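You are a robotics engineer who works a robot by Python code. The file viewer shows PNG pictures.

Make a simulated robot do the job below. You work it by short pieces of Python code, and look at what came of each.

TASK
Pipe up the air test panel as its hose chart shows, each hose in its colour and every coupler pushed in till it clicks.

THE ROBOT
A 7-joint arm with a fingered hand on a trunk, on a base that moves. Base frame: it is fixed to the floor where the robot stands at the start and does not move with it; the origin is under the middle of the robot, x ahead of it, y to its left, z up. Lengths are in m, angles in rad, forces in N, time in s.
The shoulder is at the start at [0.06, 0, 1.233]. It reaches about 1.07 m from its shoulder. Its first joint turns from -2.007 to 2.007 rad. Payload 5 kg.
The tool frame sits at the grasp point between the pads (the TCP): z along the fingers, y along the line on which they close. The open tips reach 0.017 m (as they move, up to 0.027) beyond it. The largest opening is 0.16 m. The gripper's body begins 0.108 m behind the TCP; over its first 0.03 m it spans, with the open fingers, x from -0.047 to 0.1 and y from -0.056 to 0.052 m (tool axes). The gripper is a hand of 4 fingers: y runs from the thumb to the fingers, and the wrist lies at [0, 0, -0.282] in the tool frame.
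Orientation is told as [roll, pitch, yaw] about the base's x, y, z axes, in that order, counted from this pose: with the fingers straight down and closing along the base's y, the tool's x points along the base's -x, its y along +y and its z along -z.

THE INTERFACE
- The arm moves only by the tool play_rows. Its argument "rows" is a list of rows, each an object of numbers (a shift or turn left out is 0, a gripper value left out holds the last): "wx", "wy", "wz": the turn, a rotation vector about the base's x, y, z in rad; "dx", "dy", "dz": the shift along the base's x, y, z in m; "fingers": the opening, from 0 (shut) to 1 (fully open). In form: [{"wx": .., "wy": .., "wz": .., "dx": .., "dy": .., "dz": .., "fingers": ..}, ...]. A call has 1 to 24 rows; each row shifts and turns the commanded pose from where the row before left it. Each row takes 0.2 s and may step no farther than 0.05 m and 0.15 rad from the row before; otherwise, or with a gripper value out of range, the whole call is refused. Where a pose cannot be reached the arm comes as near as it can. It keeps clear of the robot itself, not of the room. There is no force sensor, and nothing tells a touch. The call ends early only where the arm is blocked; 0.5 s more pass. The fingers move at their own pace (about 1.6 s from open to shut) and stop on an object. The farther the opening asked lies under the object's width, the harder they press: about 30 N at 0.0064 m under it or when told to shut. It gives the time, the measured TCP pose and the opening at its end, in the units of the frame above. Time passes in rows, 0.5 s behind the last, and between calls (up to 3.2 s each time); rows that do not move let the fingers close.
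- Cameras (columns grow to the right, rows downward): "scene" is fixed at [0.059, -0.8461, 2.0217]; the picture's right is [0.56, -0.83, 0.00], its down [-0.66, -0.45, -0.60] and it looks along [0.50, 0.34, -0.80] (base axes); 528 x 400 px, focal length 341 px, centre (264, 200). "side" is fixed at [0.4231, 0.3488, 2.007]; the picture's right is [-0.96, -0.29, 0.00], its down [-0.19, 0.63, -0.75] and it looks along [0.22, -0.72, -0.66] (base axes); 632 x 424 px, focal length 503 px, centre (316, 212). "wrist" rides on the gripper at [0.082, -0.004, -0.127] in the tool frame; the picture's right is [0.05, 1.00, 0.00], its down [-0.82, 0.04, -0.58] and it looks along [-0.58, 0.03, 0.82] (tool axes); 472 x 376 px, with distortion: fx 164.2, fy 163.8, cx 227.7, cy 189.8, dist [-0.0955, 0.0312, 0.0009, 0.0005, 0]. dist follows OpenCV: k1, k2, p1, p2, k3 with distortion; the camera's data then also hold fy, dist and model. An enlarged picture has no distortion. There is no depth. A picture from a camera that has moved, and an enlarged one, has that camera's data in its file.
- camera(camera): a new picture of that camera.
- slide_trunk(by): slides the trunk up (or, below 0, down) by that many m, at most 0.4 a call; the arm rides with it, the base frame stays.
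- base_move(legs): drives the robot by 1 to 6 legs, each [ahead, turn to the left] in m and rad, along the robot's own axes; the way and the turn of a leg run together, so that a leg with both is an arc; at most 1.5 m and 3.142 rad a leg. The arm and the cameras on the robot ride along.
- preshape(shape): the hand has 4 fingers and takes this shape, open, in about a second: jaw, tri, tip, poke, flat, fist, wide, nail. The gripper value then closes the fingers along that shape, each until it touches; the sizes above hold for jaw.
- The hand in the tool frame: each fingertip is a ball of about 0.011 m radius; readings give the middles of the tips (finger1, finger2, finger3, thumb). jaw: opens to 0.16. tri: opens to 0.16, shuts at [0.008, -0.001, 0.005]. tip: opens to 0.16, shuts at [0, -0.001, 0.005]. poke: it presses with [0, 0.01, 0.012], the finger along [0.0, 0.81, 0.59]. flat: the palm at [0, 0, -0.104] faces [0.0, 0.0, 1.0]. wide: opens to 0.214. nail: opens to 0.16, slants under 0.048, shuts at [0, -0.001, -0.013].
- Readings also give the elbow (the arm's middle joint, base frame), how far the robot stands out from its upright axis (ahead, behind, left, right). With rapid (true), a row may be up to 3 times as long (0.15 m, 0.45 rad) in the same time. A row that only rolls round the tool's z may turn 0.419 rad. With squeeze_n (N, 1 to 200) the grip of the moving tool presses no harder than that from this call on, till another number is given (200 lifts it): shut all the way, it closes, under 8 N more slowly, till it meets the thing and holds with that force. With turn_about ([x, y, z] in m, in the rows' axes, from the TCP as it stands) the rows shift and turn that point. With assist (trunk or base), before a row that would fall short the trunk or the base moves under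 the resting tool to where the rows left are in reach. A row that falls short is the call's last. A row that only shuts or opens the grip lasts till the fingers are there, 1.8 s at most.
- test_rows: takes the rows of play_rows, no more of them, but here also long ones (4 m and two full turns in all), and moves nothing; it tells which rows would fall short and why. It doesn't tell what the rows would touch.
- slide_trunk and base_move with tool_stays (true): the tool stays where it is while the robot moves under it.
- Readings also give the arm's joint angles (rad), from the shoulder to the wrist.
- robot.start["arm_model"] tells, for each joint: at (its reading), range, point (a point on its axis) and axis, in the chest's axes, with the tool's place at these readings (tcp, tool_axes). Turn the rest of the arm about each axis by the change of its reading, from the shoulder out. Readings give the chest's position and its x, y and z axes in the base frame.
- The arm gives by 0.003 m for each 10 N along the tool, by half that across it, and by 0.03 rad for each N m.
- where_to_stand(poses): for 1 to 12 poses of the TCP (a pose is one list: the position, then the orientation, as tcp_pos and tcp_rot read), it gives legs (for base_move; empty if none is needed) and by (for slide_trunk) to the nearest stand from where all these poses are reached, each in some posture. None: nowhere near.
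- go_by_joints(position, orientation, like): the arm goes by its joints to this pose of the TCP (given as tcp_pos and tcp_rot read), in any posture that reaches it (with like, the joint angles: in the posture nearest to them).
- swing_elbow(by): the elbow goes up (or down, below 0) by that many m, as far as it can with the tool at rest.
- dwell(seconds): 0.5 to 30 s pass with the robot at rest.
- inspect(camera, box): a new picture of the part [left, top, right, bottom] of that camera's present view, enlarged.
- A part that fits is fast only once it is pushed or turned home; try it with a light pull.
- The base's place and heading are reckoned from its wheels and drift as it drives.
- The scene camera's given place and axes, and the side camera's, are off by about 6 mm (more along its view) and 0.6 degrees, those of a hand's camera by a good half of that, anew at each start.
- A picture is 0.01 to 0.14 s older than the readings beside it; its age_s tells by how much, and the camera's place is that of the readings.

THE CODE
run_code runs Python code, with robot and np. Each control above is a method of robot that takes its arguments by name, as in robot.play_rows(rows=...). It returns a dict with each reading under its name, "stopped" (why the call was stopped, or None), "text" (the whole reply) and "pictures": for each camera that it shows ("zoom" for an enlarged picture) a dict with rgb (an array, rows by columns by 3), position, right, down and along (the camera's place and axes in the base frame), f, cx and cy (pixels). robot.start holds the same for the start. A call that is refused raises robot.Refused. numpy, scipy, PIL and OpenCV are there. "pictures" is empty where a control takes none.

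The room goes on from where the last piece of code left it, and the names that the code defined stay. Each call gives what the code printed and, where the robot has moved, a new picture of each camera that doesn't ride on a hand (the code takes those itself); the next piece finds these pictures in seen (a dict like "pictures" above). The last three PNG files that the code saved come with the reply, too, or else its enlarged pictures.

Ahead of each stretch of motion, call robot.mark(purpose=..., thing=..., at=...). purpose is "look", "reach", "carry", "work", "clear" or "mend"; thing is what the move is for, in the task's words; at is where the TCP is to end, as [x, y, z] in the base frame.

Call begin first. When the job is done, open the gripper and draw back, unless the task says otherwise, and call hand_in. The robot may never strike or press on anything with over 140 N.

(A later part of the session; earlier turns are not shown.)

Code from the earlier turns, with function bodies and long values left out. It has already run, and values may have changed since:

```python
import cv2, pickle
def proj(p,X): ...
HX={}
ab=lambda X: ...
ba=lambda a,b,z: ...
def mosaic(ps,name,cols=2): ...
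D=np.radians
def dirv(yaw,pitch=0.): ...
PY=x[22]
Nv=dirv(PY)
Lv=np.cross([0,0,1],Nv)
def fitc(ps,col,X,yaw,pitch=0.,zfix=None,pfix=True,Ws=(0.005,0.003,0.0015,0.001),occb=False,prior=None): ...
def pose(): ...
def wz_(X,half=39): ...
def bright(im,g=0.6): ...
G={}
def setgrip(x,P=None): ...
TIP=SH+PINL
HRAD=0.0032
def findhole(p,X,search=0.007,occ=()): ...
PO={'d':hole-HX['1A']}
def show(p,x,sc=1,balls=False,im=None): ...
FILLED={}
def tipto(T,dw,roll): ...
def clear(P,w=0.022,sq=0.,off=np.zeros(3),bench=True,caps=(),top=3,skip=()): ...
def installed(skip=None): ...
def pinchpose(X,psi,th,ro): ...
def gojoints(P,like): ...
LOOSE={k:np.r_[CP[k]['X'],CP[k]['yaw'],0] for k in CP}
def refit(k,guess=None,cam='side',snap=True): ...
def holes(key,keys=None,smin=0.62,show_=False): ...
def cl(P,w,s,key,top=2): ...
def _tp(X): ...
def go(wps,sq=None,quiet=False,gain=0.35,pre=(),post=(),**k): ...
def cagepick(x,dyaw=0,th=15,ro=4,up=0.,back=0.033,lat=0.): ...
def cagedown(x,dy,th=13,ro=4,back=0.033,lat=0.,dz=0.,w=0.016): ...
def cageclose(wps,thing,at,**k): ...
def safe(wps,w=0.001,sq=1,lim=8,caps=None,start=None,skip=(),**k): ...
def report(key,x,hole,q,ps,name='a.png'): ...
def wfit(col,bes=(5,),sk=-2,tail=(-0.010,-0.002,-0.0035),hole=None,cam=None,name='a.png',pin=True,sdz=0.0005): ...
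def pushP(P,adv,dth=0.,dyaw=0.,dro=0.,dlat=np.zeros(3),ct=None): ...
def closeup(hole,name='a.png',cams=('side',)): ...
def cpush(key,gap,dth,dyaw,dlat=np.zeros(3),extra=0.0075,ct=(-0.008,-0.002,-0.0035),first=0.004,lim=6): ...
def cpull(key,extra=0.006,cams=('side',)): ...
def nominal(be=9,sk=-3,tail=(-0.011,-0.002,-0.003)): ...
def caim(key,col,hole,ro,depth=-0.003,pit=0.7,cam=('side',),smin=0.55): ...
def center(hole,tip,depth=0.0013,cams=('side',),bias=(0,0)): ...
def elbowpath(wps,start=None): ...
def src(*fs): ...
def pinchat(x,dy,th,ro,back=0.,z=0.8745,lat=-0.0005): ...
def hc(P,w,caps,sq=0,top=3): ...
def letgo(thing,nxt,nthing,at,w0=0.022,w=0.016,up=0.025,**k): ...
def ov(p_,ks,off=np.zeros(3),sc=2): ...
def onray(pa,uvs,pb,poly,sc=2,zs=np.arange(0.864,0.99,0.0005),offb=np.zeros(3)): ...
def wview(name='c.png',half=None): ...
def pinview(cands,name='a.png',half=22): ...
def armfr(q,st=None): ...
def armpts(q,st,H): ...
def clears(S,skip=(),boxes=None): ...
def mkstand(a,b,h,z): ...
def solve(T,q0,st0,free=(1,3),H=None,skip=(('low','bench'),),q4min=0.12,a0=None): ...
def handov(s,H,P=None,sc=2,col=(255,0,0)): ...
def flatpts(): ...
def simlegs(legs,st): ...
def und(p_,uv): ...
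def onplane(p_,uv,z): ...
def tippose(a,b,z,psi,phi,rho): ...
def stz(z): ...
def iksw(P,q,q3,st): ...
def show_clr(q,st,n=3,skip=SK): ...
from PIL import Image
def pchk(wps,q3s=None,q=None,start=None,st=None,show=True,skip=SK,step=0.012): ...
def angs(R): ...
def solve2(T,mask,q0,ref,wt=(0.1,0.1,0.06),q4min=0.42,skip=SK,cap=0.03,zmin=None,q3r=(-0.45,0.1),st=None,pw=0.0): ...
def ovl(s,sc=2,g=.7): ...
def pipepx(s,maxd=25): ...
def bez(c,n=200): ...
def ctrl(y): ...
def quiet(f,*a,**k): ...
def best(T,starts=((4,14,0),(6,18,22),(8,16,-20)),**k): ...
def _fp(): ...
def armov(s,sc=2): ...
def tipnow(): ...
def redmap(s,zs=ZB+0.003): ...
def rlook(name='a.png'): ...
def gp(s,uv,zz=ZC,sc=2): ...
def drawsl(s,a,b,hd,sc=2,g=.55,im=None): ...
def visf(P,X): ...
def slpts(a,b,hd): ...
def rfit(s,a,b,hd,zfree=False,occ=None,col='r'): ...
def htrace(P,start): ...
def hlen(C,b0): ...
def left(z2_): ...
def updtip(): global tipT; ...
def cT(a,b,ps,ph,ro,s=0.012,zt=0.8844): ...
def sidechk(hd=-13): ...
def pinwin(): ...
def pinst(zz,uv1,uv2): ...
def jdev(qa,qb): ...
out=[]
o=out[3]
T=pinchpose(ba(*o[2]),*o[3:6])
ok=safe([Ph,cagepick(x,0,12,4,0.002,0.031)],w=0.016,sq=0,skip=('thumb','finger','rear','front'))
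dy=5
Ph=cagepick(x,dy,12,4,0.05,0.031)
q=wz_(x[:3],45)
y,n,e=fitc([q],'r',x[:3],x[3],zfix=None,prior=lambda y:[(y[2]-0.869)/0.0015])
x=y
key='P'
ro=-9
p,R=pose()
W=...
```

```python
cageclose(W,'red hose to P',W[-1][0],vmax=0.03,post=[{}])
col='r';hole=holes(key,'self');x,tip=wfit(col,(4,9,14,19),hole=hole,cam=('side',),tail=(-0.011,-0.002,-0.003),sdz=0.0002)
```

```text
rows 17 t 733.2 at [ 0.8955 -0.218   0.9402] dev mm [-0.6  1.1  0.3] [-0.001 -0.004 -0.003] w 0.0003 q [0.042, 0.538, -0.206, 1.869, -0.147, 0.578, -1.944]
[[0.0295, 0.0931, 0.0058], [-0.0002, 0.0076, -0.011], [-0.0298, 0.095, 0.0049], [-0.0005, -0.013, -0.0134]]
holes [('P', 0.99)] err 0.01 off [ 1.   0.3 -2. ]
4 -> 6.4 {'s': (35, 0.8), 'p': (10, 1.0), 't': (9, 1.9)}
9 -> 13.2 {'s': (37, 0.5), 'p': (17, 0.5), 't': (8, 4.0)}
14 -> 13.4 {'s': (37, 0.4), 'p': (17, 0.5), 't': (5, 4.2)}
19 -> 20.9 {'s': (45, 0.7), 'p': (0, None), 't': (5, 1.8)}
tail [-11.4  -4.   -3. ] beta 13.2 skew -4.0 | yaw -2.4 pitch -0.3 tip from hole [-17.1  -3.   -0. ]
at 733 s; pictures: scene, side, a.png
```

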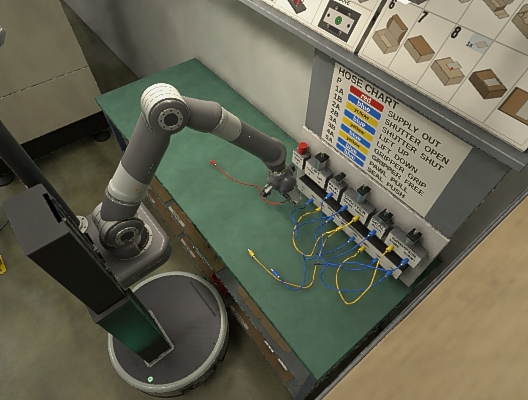

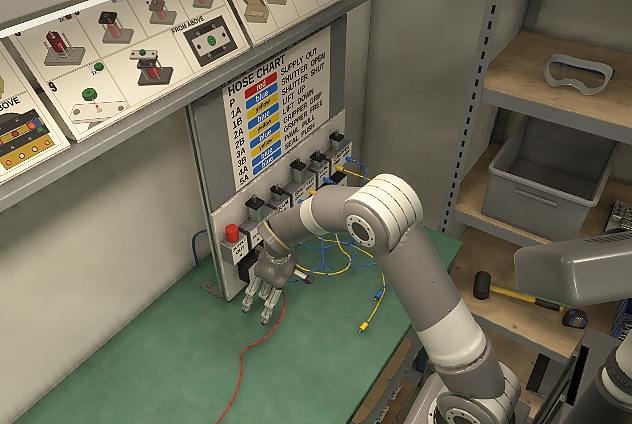

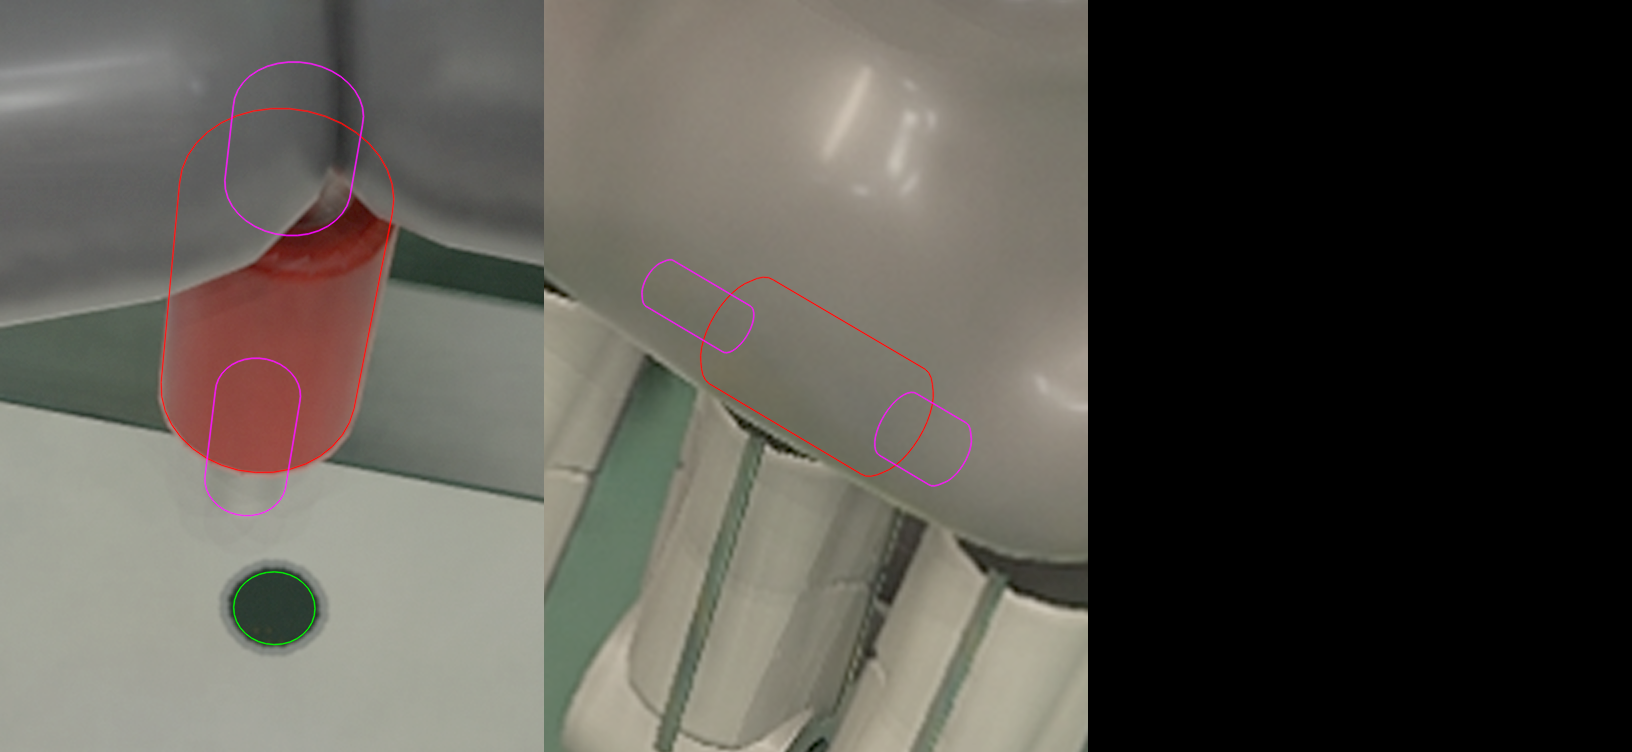

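```python
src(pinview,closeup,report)
x,tip=wfit(col,(9,14),hole=hole,cam=('scene',),tail=(-0.011,-0.003,-0.003),sdz=0.0002,name='b.png')
```

```text
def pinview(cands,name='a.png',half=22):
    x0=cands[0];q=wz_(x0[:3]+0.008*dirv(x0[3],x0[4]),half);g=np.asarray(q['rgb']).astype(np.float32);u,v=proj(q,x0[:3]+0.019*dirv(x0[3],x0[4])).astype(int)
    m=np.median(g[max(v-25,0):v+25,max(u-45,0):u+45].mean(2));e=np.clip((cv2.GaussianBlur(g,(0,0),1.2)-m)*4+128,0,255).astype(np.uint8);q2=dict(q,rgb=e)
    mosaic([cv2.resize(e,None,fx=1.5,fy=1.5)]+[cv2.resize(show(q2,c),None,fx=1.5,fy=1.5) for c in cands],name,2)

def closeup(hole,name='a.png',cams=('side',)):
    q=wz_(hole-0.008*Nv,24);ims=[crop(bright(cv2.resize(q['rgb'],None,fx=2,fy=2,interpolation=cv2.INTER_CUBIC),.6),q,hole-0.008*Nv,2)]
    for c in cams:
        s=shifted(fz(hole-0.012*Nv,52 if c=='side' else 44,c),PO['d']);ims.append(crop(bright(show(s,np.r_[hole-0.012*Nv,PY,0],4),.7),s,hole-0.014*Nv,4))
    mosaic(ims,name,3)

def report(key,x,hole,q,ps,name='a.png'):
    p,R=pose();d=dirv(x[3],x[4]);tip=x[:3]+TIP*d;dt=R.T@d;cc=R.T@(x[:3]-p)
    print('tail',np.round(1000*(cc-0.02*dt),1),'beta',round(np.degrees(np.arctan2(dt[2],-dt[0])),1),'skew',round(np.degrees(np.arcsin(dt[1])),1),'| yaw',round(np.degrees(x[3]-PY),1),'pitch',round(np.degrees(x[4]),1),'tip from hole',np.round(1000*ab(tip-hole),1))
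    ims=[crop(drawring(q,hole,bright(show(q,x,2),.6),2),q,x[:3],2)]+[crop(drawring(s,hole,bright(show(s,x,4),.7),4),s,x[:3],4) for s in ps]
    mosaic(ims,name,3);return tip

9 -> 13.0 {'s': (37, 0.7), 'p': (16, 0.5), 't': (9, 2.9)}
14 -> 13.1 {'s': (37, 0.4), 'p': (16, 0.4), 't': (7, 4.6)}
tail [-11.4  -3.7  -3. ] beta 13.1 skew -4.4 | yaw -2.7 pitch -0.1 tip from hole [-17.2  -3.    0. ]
at 733 s; pictures: b.png
```

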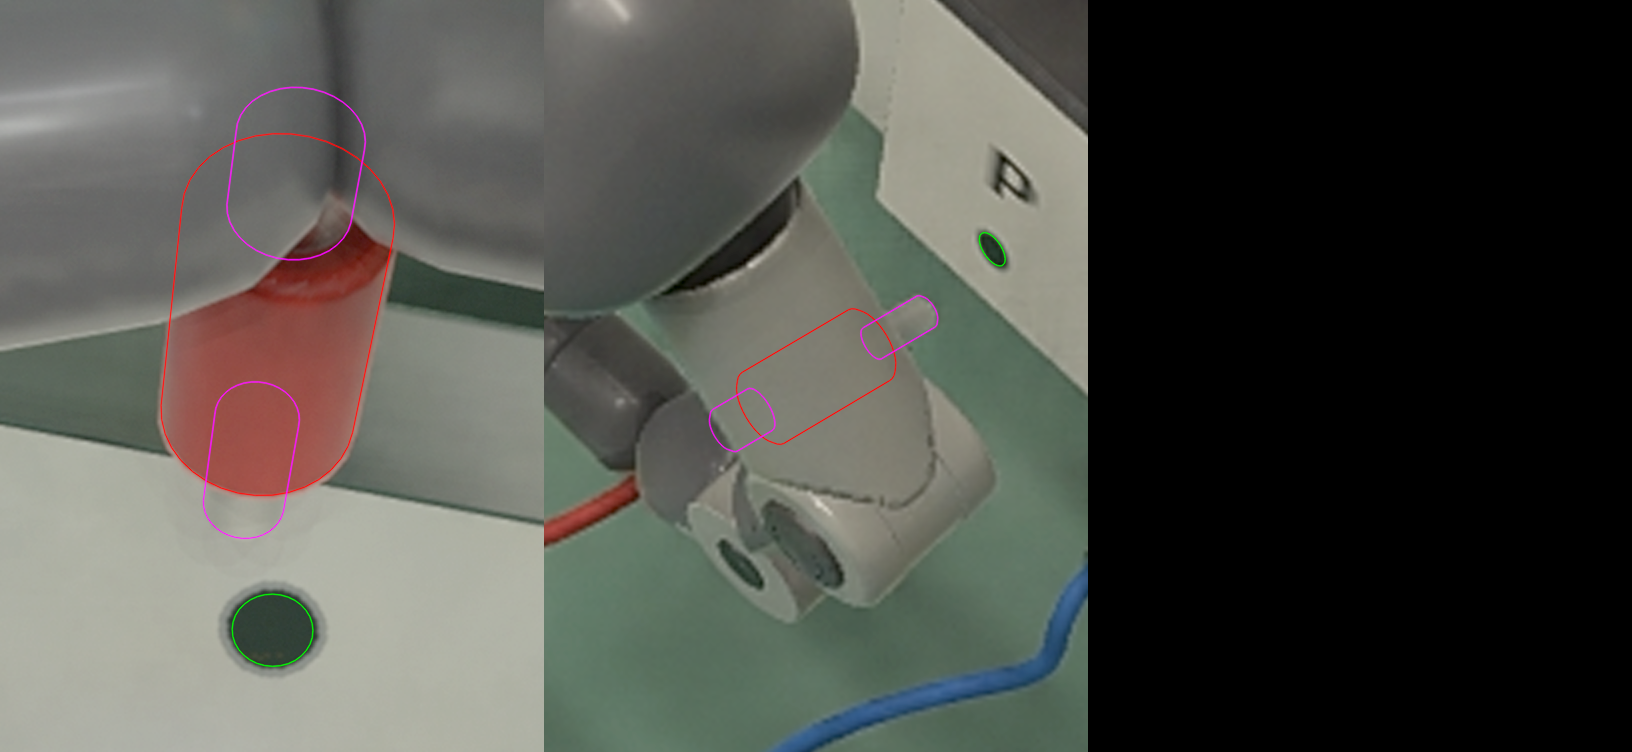

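```python
setgrip(x);x,hole,tip=caim(key,col,hole,ro,cam=('scene',))
```

```text
[(22.6, 'thumb', '1A'), (32.9, 'palm', 'lift')]
rows 5 t 734.4 at [ 0.9096 -0.2176  0.9394] dev mm [-0.5  0.3  0.4] [-0.     0.001  0.001] w 0.0003 q [0.075, 0.553, -0.173, 1.838, -0.145, 0.574, -2.0]
no holes
13.108420922447053 -> 12.0 {'s': (37, 0.4), 'p': (27, 0.2), 't': (4, 3.0)}
tail [-10.8  -3.6  -3. ] beta 12.0 skew -4.5 | yaw 0.1 pitch 1.8 tip from hole [-3.6  0.1  0.7]
at 734 s; pictures: scene, side, a.png
```

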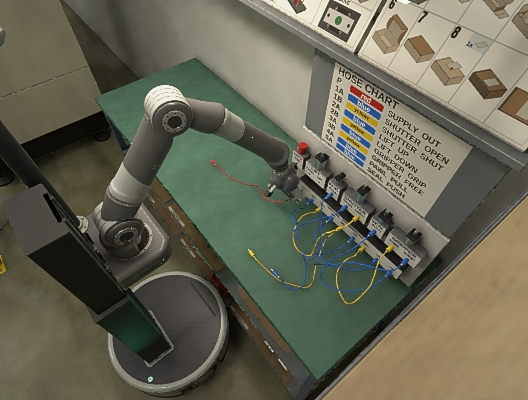

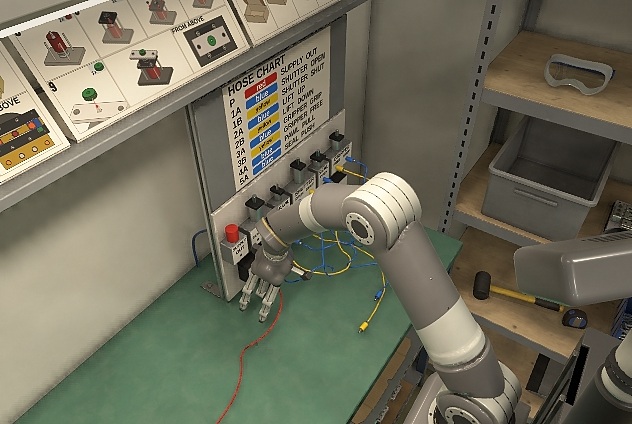

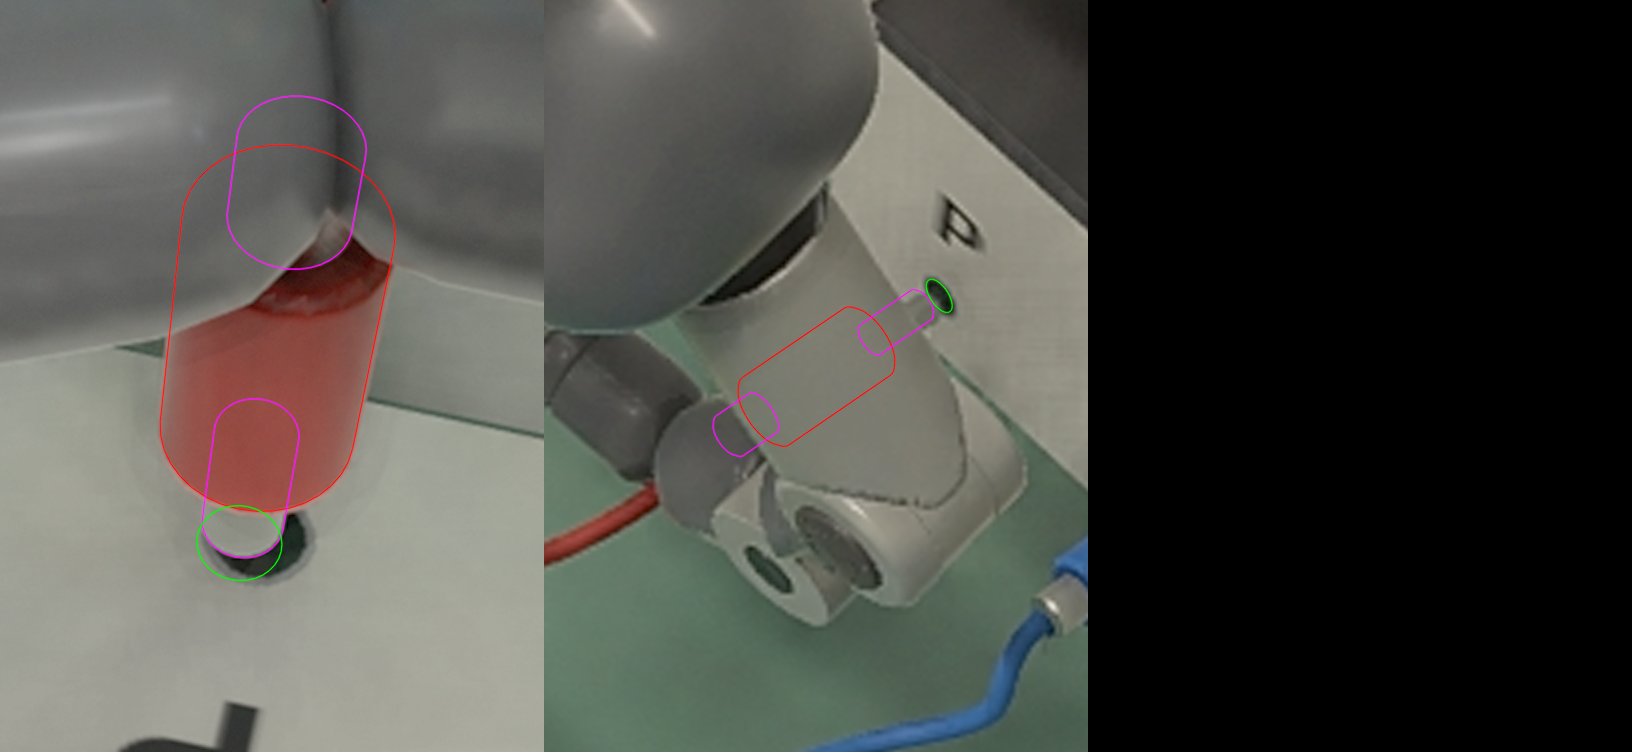

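```python
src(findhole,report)
q=wz_(hole,14);print(q['rgb'].shape,q['f'])
X,r,s=findhole(wz_(HX[key]),HX[key]+PO['d']);print(np.round(1000*ab(X-hole),2),r,s)
im=bright(cv2.resize(q['rgb'],None,fx=2,fy=2,interpolation=cv2.INTER_CUBIC),.6).copy()
for C,c in((hole,(0,255,0)),(X,(255,255,0))):
    pts=np.array([proj(q,C+0.00225*(np.cos(t)*Lv+np.sin(t)*np.array([0,0,1]))) for t in np.linspace(0,6.3,50)])*2
    cv2.polylines(im,[pts.astype(np.int32)],True,c,1)
Image.fromarray(im).save('a.png')
```

```text
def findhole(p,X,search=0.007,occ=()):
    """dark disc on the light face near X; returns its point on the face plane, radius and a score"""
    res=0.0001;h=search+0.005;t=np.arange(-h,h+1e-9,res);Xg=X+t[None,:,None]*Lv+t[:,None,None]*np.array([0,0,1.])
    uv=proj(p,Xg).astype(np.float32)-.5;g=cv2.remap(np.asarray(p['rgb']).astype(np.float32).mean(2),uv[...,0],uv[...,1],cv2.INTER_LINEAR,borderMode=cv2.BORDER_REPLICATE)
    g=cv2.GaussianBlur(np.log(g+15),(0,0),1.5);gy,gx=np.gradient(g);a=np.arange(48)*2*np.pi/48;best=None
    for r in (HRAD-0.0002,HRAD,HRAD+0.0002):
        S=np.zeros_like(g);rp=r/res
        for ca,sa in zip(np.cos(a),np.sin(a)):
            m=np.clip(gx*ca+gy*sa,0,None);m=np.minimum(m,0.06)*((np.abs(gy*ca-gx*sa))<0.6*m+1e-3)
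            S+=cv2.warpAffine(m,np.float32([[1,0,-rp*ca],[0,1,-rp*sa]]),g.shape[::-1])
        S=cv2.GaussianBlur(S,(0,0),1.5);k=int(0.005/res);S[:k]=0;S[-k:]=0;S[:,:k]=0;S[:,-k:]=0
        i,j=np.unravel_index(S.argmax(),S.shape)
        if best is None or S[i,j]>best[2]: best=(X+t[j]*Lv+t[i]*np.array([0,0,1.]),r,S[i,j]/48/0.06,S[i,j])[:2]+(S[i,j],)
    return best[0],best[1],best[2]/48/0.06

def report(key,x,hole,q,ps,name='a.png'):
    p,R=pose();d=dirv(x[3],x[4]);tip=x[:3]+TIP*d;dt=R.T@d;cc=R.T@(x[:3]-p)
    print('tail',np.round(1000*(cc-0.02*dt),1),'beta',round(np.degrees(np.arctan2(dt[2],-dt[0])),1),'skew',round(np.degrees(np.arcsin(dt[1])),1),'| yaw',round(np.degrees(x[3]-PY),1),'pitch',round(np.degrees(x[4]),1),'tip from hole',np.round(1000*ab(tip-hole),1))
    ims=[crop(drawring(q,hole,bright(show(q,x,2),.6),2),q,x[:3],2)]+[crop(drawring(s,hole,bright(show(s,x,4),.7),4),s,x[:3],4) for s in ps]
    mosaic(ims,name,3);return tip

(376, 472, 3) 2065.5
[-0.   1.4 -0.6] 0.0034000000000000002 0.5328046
at 734 s; pictures: a.png
```

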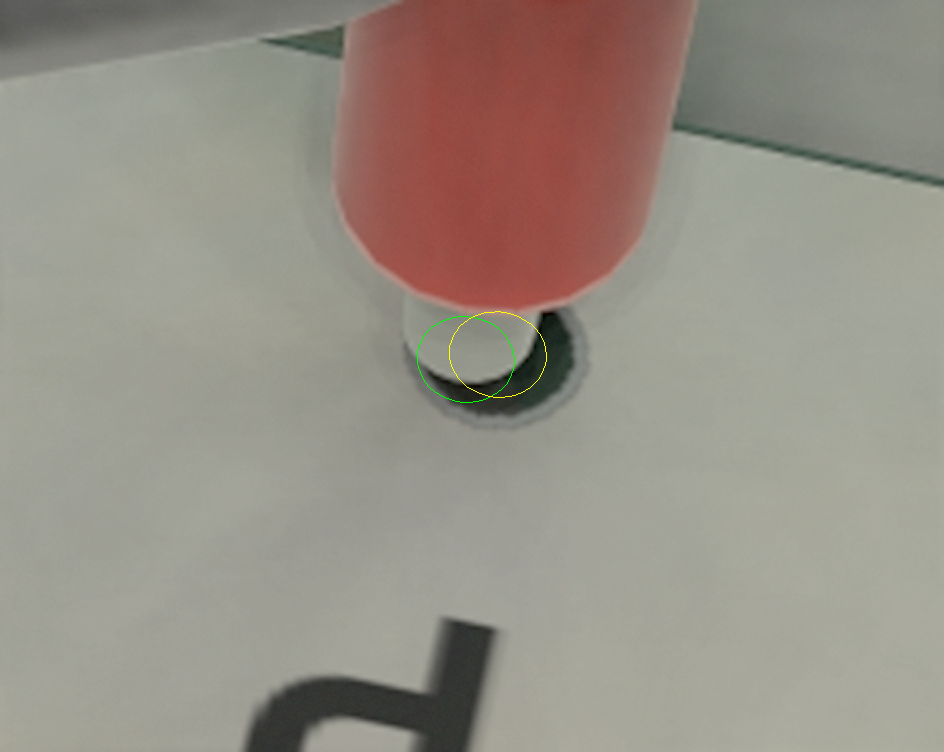

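```python
hole=X.copy();PO['d']=hole-HX[key];print(np.round(1000*ab(PO['d']),1),np.round(1000*ab(tip-hole),1))
setgrip(x);center(hole,tip,cams=('scene',))
```

```text
[ 1.   1.7 -2.6] [-3.6 -1.3  1.3]
rows 5 t 735.5 at [ 0.9145 -0.2163  0.9381] dev mm [-0.2 -0.4 -0.3] [0.001 0.001 0.001] w 0.0003 q [0.075, 0.565, -0.171, 1.824, -0.145, 0.574, -1.997]
at 736 s; pictures: scene, side, a.png
```

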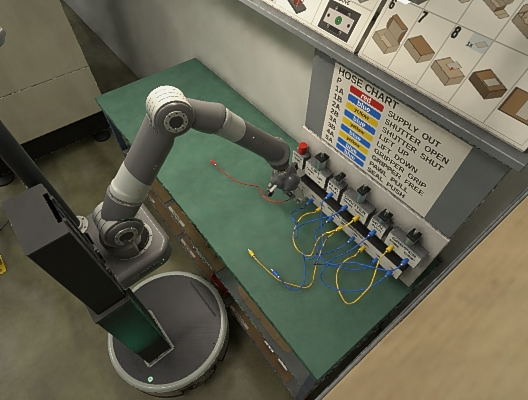

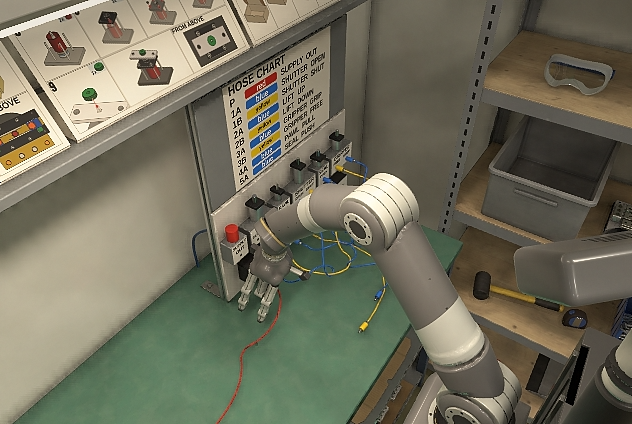

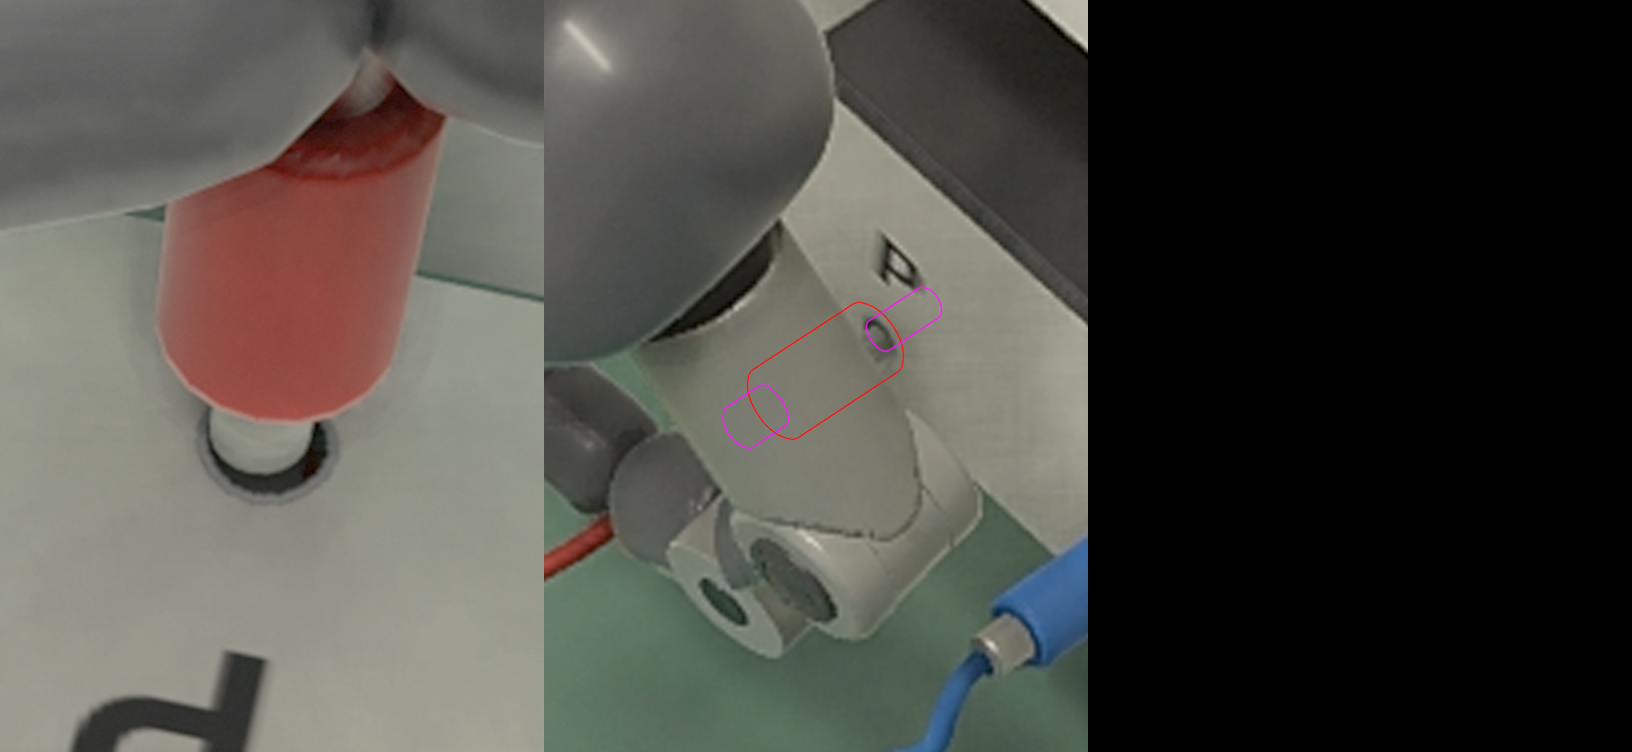

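```python
be=np.degrees(np.arctan2(G['d'][2],-G['d'][0]));sk=np.degrees(np.arcsin(G['d'][1]));tl=G['c']-0.02*G['d']
X,r,s=findhole(wz_(HX[key]),HX[key]+PO['d']);print(np.round(1000*ab(X-hole),2),r,s,HRAD,TIP)
x2,tip2=wfit(col,(be,),sk,tuple(tl),hole=X,cam=(),sdz=0.0002)
p,R=pose();print(np.degrees(np.arcsin(R[2,0])),R.round(3))
```

```text
[-0.   0.5  1.2] 0.0034000000000000002 0.5326238 0.0032 0.024
11.991423583225927 -> 12.3 {'s': (38, 0.4), 'p': (28, 0.1), 't': (5, 1.4)}
tail [-10.9  -3.6  -3. ] beta 12.3 skew -4.6 | yaw -0.0 pitch 1.5 tip from hole [ 1.4 -0.5 -1.4]
-12.953183558015478 [[-0.957  0.22   0.187]
 [ 0.182  0.963 -0.199]
 [-0.224 -0.157 -0.962]]
at 736 s; pictures: a.png
```

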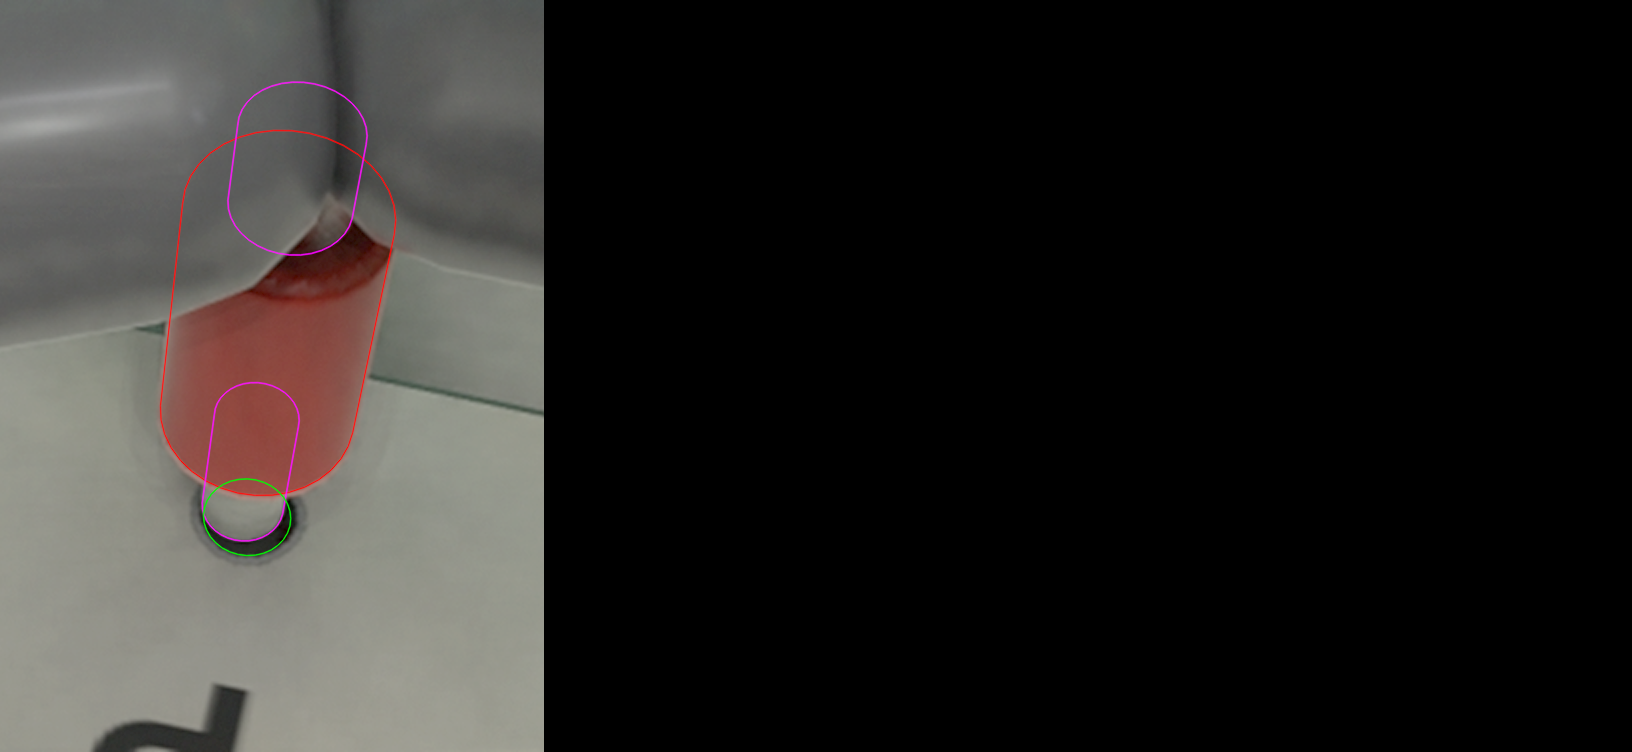

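```python
setgrip(x2);ok=cpush(key,0.0107,3,5,ba(0,0.0003,0.0012),extra=0.008)
closeup(HX[key]+PO['d'],cams=('scene',))
```

```text
[[(16.7, 'thumb', '1A'), (25.4, 'palm', 'lift')], [(13.4, 'thumb', '1A'), (24.9, 'palm', 'lift')], [(11.7, 'thumb', '1A'), (19.9, 'palm', 'lift')]]
rows 9 t 737.7 at [ 0.9335 -0.2166  0.9389] dev mm [-4.8 -0.7 -1.6] [ 0.005  0.001 -0.001] w 0.0003 q [0.164, 0.572, -0.086, 1.819, -0.108, 0.506, -2.105]
[[0.0301, 0.1126, -0.0047], [-0.0002, 0.0076, -0.011], [-0.0304, 0.1126, -0.0046], [-0.0005, -0.013, -0.0134]]
at 738 s; pictures: scene, side, a.png
```

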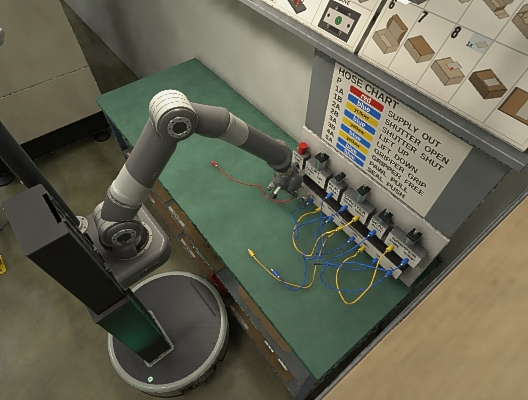

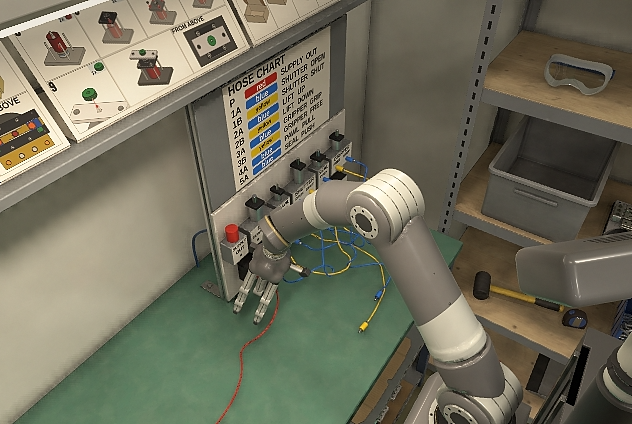

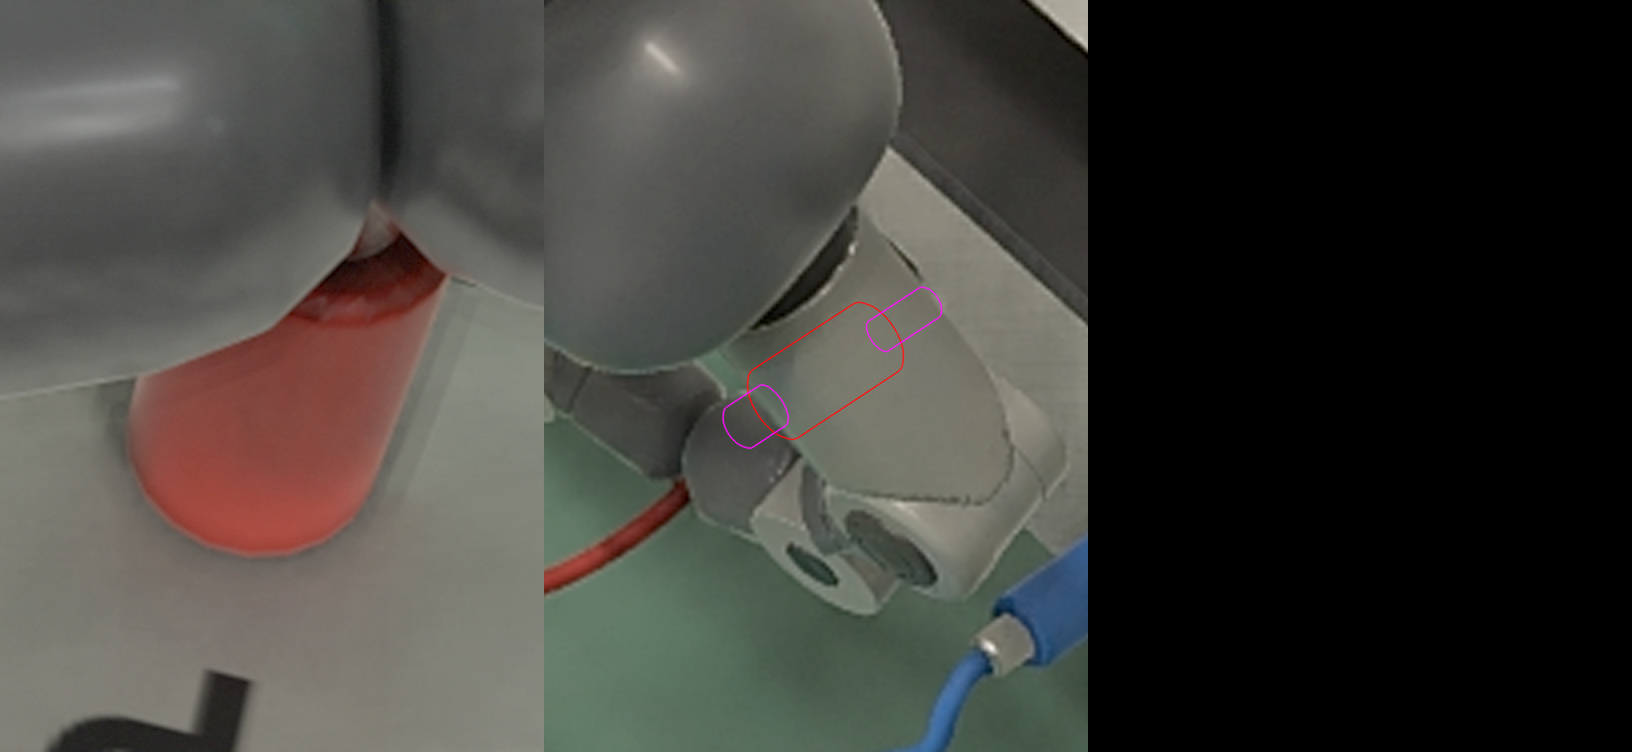

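```python
def sleevepos():
    q=wz_(HX[key]+PO['d']-0.012*Nv,30);X=HX[key]+PO['d']-0.012*Nv
    pr=lambda y:np.r_[(y[2]-X[2])/0.0002,(y[3]-PY)/0.01,y[4]/0.01]
    y,n,e=fitc([q],col,X,PY,0,occb=True,pfix=False,prior=pr,Ws=(0.003,0.0015,0.001));print('sleeve',np.round(1000*ab(y[:3]-X),1),n,round(e,2))
sleevepos()
cpull(key,0.007,cams=('scene',));sleevepos()
```

```text
sleeve [8.8 1.7 0.1] 43 0.45
rows 5 t 739.2 at [ 0.9217 -0.2166  0.9389] dev mm [2.7 1.1 1.2] [ 0.002 -0.001  0.006] w 0.0003 q [0.164, 0.553, -0.082, 1.845, -0.11, 0.492, -2.101]
hand came back 4.3 elbow [ 0.55 -0.11  1.47]
sleeve [-2.  -0.3 -0. ] 47 0.42
at 739 s; pictures: scene, side, a.png
```

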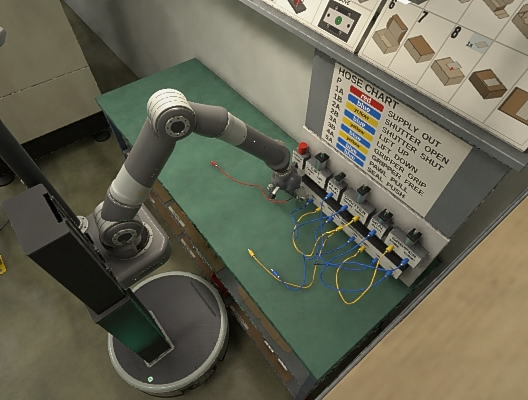

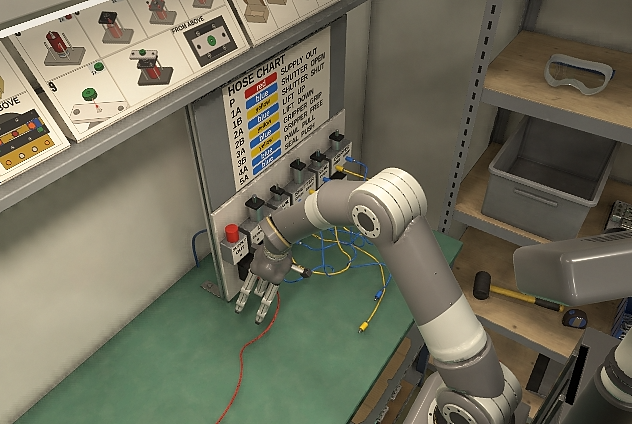

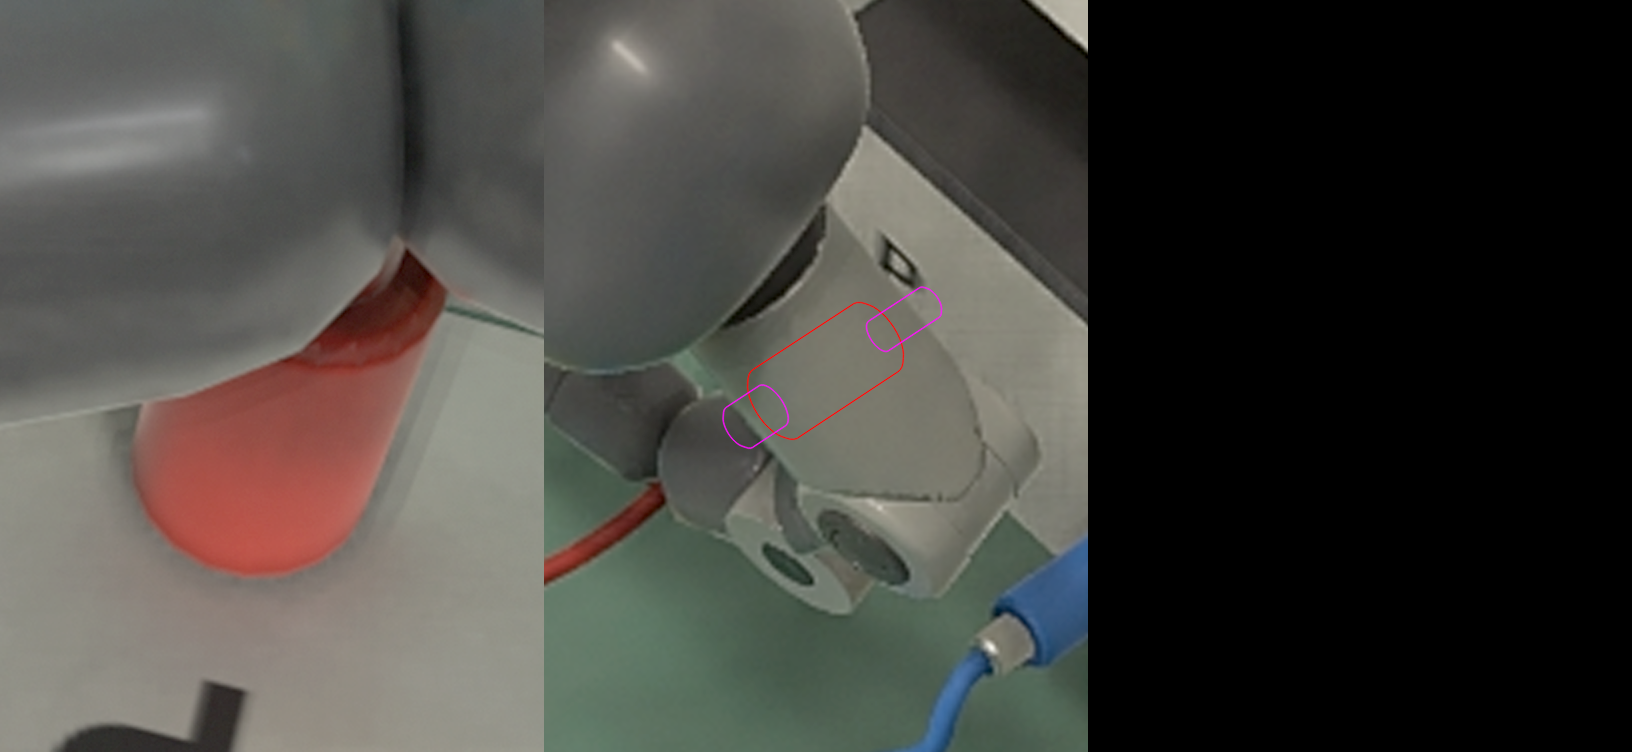

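```python
FILLED['P']='r'
Gs=dict(G);nominal(11,-3)
def table(key,extra):
    sv=dict(FILLED)
    for k in extra: FILLED[k]='b'
    print(key,'with',extra)
    for ro_ in(-12,-9,-4,0,5,10,14,18):
        P=tipto(HX[key]+PO['d']+0.0013*Nv,dirv(PY,D(0.7)),D(ro_));Pe=pushP(P,0.0137,4,5,0,ba(0,0,0.001),(-0.008,-0.002,-0.0035))
        print('  ',ro_,cl(Pe,0.001,1,key,3),'| open',[(float(a),b,c) for a,b,c in clear(Pe,0.016,0,PO['d'],caps=installed(key),top=1)])
    FILLED.clear();FILLED.update(sv)
table('SUP',[]);table('SUP',['DOWN','UP']);table('DOWN',[]);table('DOWN',['SUP']);table('UP',['DOWN']);
G.update(Gs)
ims=[refit('Y1a'),refit('B2b')]
print({k:np.round(ab(v[:3]),3).tolist()+[round(np.degrees(v[3]-PY))] for k,v in LOOSE.items()})
mosaic(ims,'a.png',2)
```

```text
SUP with []
   -12 [(23.7, 'thumb', 'supply'), (24.1, 'thumb', 'lift'), (33.6, 'palm', 'knob')] | open [(22.2, 'thumb', 'lift')]
   -9 [(23.8, 'thumb', 'supply'), (23.8, 'thumb', 'lift'), (33.2, 'palm', 'knob')] | open [(22.1, 'thumb', 'lift')]
   -4 [(23.3, 'thumb', 'lift'), (23.9, 'thumb', 'supply'), (32.0, 'palm', 'knob')] | open [(21.9, 'thumb', 'lift')]
   0 [(23.1, 'thumb', 'lift'), (24.0, 'thumb', 'supply'), (30.6, 'palm', 'knob')] | open [(21.7, 'thumb', 'lift')]
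   5 [(22.8, 'thumb', 'lift'), (24.2, 'thumb', 'supply'), (29.8, 'palm', 'knob')] | open [(21.6, 'thumb', 'lift')]
   10 [(22.7, 'thumb', 'lift'), (24.3, 'thumb', 'supply'), (26.5, 'palm', 'cl')] | open [(21.5, 'thumb', 'lift')]
   14 [(22.5, 'palm', 'cl'), (22.6, 'thumb', 'lift'), (24.3, 'thumb', 'supply')] | open [(21.4, 'thumb', 'lift')]
   18 [(19.8, 'palm', 'cl'), (22.5, 'thumb', 'lift'), (24.3, 'thumb', 'supply')] | open [(19.8, 'palm', 'cl')]
SUP with ['DOWN', 'UP']
   -12 [(20.3, 'thumb', 'DOWN'), (23.7, 'thumb', 'supply'), (24.1, 'thumb', 'lift')] | open [(15.4, 'thumb', 'DOWN')]
   -9 [(18.5, 'thumb', 'DOWN'), (23.8, 'thumb', 'supply'), (23.8, 'thumb', 'lift')] | open [(13.2, 'thumb', 'DOWN')]
   -4 [(15.6, 'thumb', 'DOWN'), (23.3, 'thumb', 'lift'), (23.9, 'thumb', 'supply')] | open [(9.6, 'thumb', 'DOWN')]
   0 [(13.6, 'thumb', 'DOWN'), (23.1, 'thumb', 'lift'), (24.0, 'thumb', 'supply')] | open [(7.0, 'thumb', 'DOWN')]
   5 [(11.0, 'thumb', 'DOWN'), (22.8, 'thumb', 'lift'), (24.2, 'thumb', 'supply')] | open [(4.3, 'thumb', 'DOWN')]
   10 [(7.3, 'thumb', 'DOWN'), (22.7, 'thumb', 'lift'), (24.3, 'thumb', 'supply')] | open [(1.7, 'thumb', 'DOWN')]
   14 [(4.8, 'thumb', 'DOWN'), (22.5, 'palm', 'cl'), (22.6, 'thumb', 'lift')] | open [(-1.3, 'thumb', 'DOWN')]
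   18 [(2.7, 'thumb', 'DOWN'), (19.8, 'palm', 'cl'), (22.5, 'thumb', 'lift')] | open [(-3.5, 'thumb', 'DOWN')]
DOWN with []
   -12 [(13.3, 'front', 'supply'), (22.8, 'palm', 'cl'), (23.2, 'thumb', 'lift')] | open [(22.2, 'thumb', 'lift')]
   -9 [(13.2, 'front', 'supply'), (20.7, 'palm', 'cl'), (23.1, 'thumb', 'lift')] | open [(20.7, 'palm', 'cl')]
   -4 [(13.6, 'front', 'supply'), (19.3, 'palm', 'cl'), (22.9, 'thumb', 'lift')] | open [(19.3, 'palm', 'cl')]
   0 [(13.8, 'front', 'supply'), (18.6, 'palm', 'cl'), (22.8, 'thumb', 'lift')] | open [(18.6, 'palm', 'cl')]
   5 [(13.8, 'front', 'supply'), (17.7, 'palm', 'cl'), (21.4, 'front', 'knob')] | open [(17.7, 'palm', 'cl')]
   10 [(13.6, 'front', 'supply'), (16.9, 'palm', 'cl'), (18.0, 'front', 'knob')] | open [(16.9, 'palm', 'cl')]
   14 [(13.3, 'front', 'supply'), (16.3, 'palm', 'cl'), (16.8, 'front', 'knob')] | open [(16.3, 'palm', 'cl')]
   18 [(13.1, 'front', 'supply'), (16.4, 'front', 'knob'), (17.3, 'palm', 'cl')] | open [(17.3, 'palm', 'cl')]
DOWN with ['SUP']
   -12 [(9.2, 'front', 'SUP'), (13.3, 'front', 'supply'), (19.6, 'finger', 'SUP')] | open [(14.2, 'finger', 'SUP')]
   -9 [(10.2, 'front', 'SUP'), (13.2, 'front', 'supply'), (20.4, 'finger', 'SUP')] | open [(15.0, 'finger', 'SUP')]
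   -4 [(12.6, 'front', 'SUP'), (13.6, 'front', 'supply'), (19.3, 'palm', 'cl')] | open [(16.9, 'finger', 'SUP')]
   0 [(13.8, 'front', 'supply'), (14.1, 'front', 'SUP'), (18.6, 'palm', 'cl')] | open [(18.6, 'palm', 'cl')]
   5 [(13.8, 'front', 'supply'), (16.5, 'front', 'SUP'), (17.7, 'palm', 'cl')] | open [(17.7, 'palm', 'cl')]
   10 [(13.6, 'front', 'supply'), (16.9, 'palm', 'cl'), (18.0, 'front', 'knob')] | open [(16.9, 'palm', 'cl')]
   14 [(13.3, 'front', 'supply'), (16.3, 'palm', 'cl'), (16.8, 'front', 'knob')] | open [(16.3, 'palm', 'cl')]
   18 [(13.1, 'front', 'supply'), (16.4, 'front', 'knob'), (17.3, 'palm', 'cl')] | open [(17.3, 'palm', 'cl')]
UP with ['DOWN']
   -12 [(6.9, 'finger', 'DOWN'), (13.1, 'front', 'supply'), (18.8, 'thumb', 'PULL')] | open [(4.5, 'finger', 'DOWN')]
   -9 [(7.9, 'finger', 'DOWN'), (12.8, 'front', 'supply'), (16.9, 'thumb', 'PULL')] | open [(5.4, 'finger', 'DOWN')]
   -4 [(9.8, 'finger', 'DOWN'), (13.0, 'front', 'supply'), (14.0, 'thumb', 'PULL')] | open [(7.3, 'finger', 'DOWN')]
   0 [(11.6, 'finger', 'DOWN'), (11.9, 'thumb', 'PULL'), (13.1, 'front', 'supply')] | open [(5.4, 'thumb', 'PULL')]
   5 [(9.6, 'thumb', 'PULL'), (13.2, 'front', 'supply'), (14.1, 'finger', 'DOWN')] | open [(2.6, 'thumb', 'PULL')]
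   10 [(6.1, 'thumb', 'PULL'), (13.2, 'front', 'supply'), (16.8, 'finger', 'DOWN')] | open [(0.6, 'thumb', 'PULL')]
   14 [(3.5, 'thumb', 'PULL'), (13.2, 'front', 'supply'), (16.1, 'front', 'lift')] | open [(-2.2, 'thumb', 'PULL')]
   18 [(1.3, 'thumb', 'PULL'), (13.1, 'front', 'supply'), (15.2, 'front', 'lift')] | open [(-4.5, 'thumb', 'PULL')]
Y1a side [ 0.6576 -0.2869] 84.9 80 0.34
B2b side [ 0.6765 -0.406 ] 91.7 81 0.28
{'Y1a': [0.658, -0.287, 0.871, 85], 'Y2a': [0.967, -0.113, 0.871, 40], 'Y2b': [0.669, -0.441, 0.871, 41], 'B1a': [0.773, -0.136, 0.871, 109], 'Y3b': [0.786, -0.326, 0.872, 206], 'B2b': [0.677, -0.406, 0.871, 92], 'B3b': [0.599, -0.29, 0.871, 97], 'B4a': [0.84, -0.558, 0.871, -66], 'B4b': [0.784, -0.537, 0.871, -95], 'B5a': [0.851, -0.613, 0.871, -5], 'B5b': [0.887, -0.719, 0.871, -12], 'R2': [1.068, -0.003, 0.871, 107], 'R1': [1.068, -0.033, 0.871, -62]}
at 739 s; pictures: a.png
```

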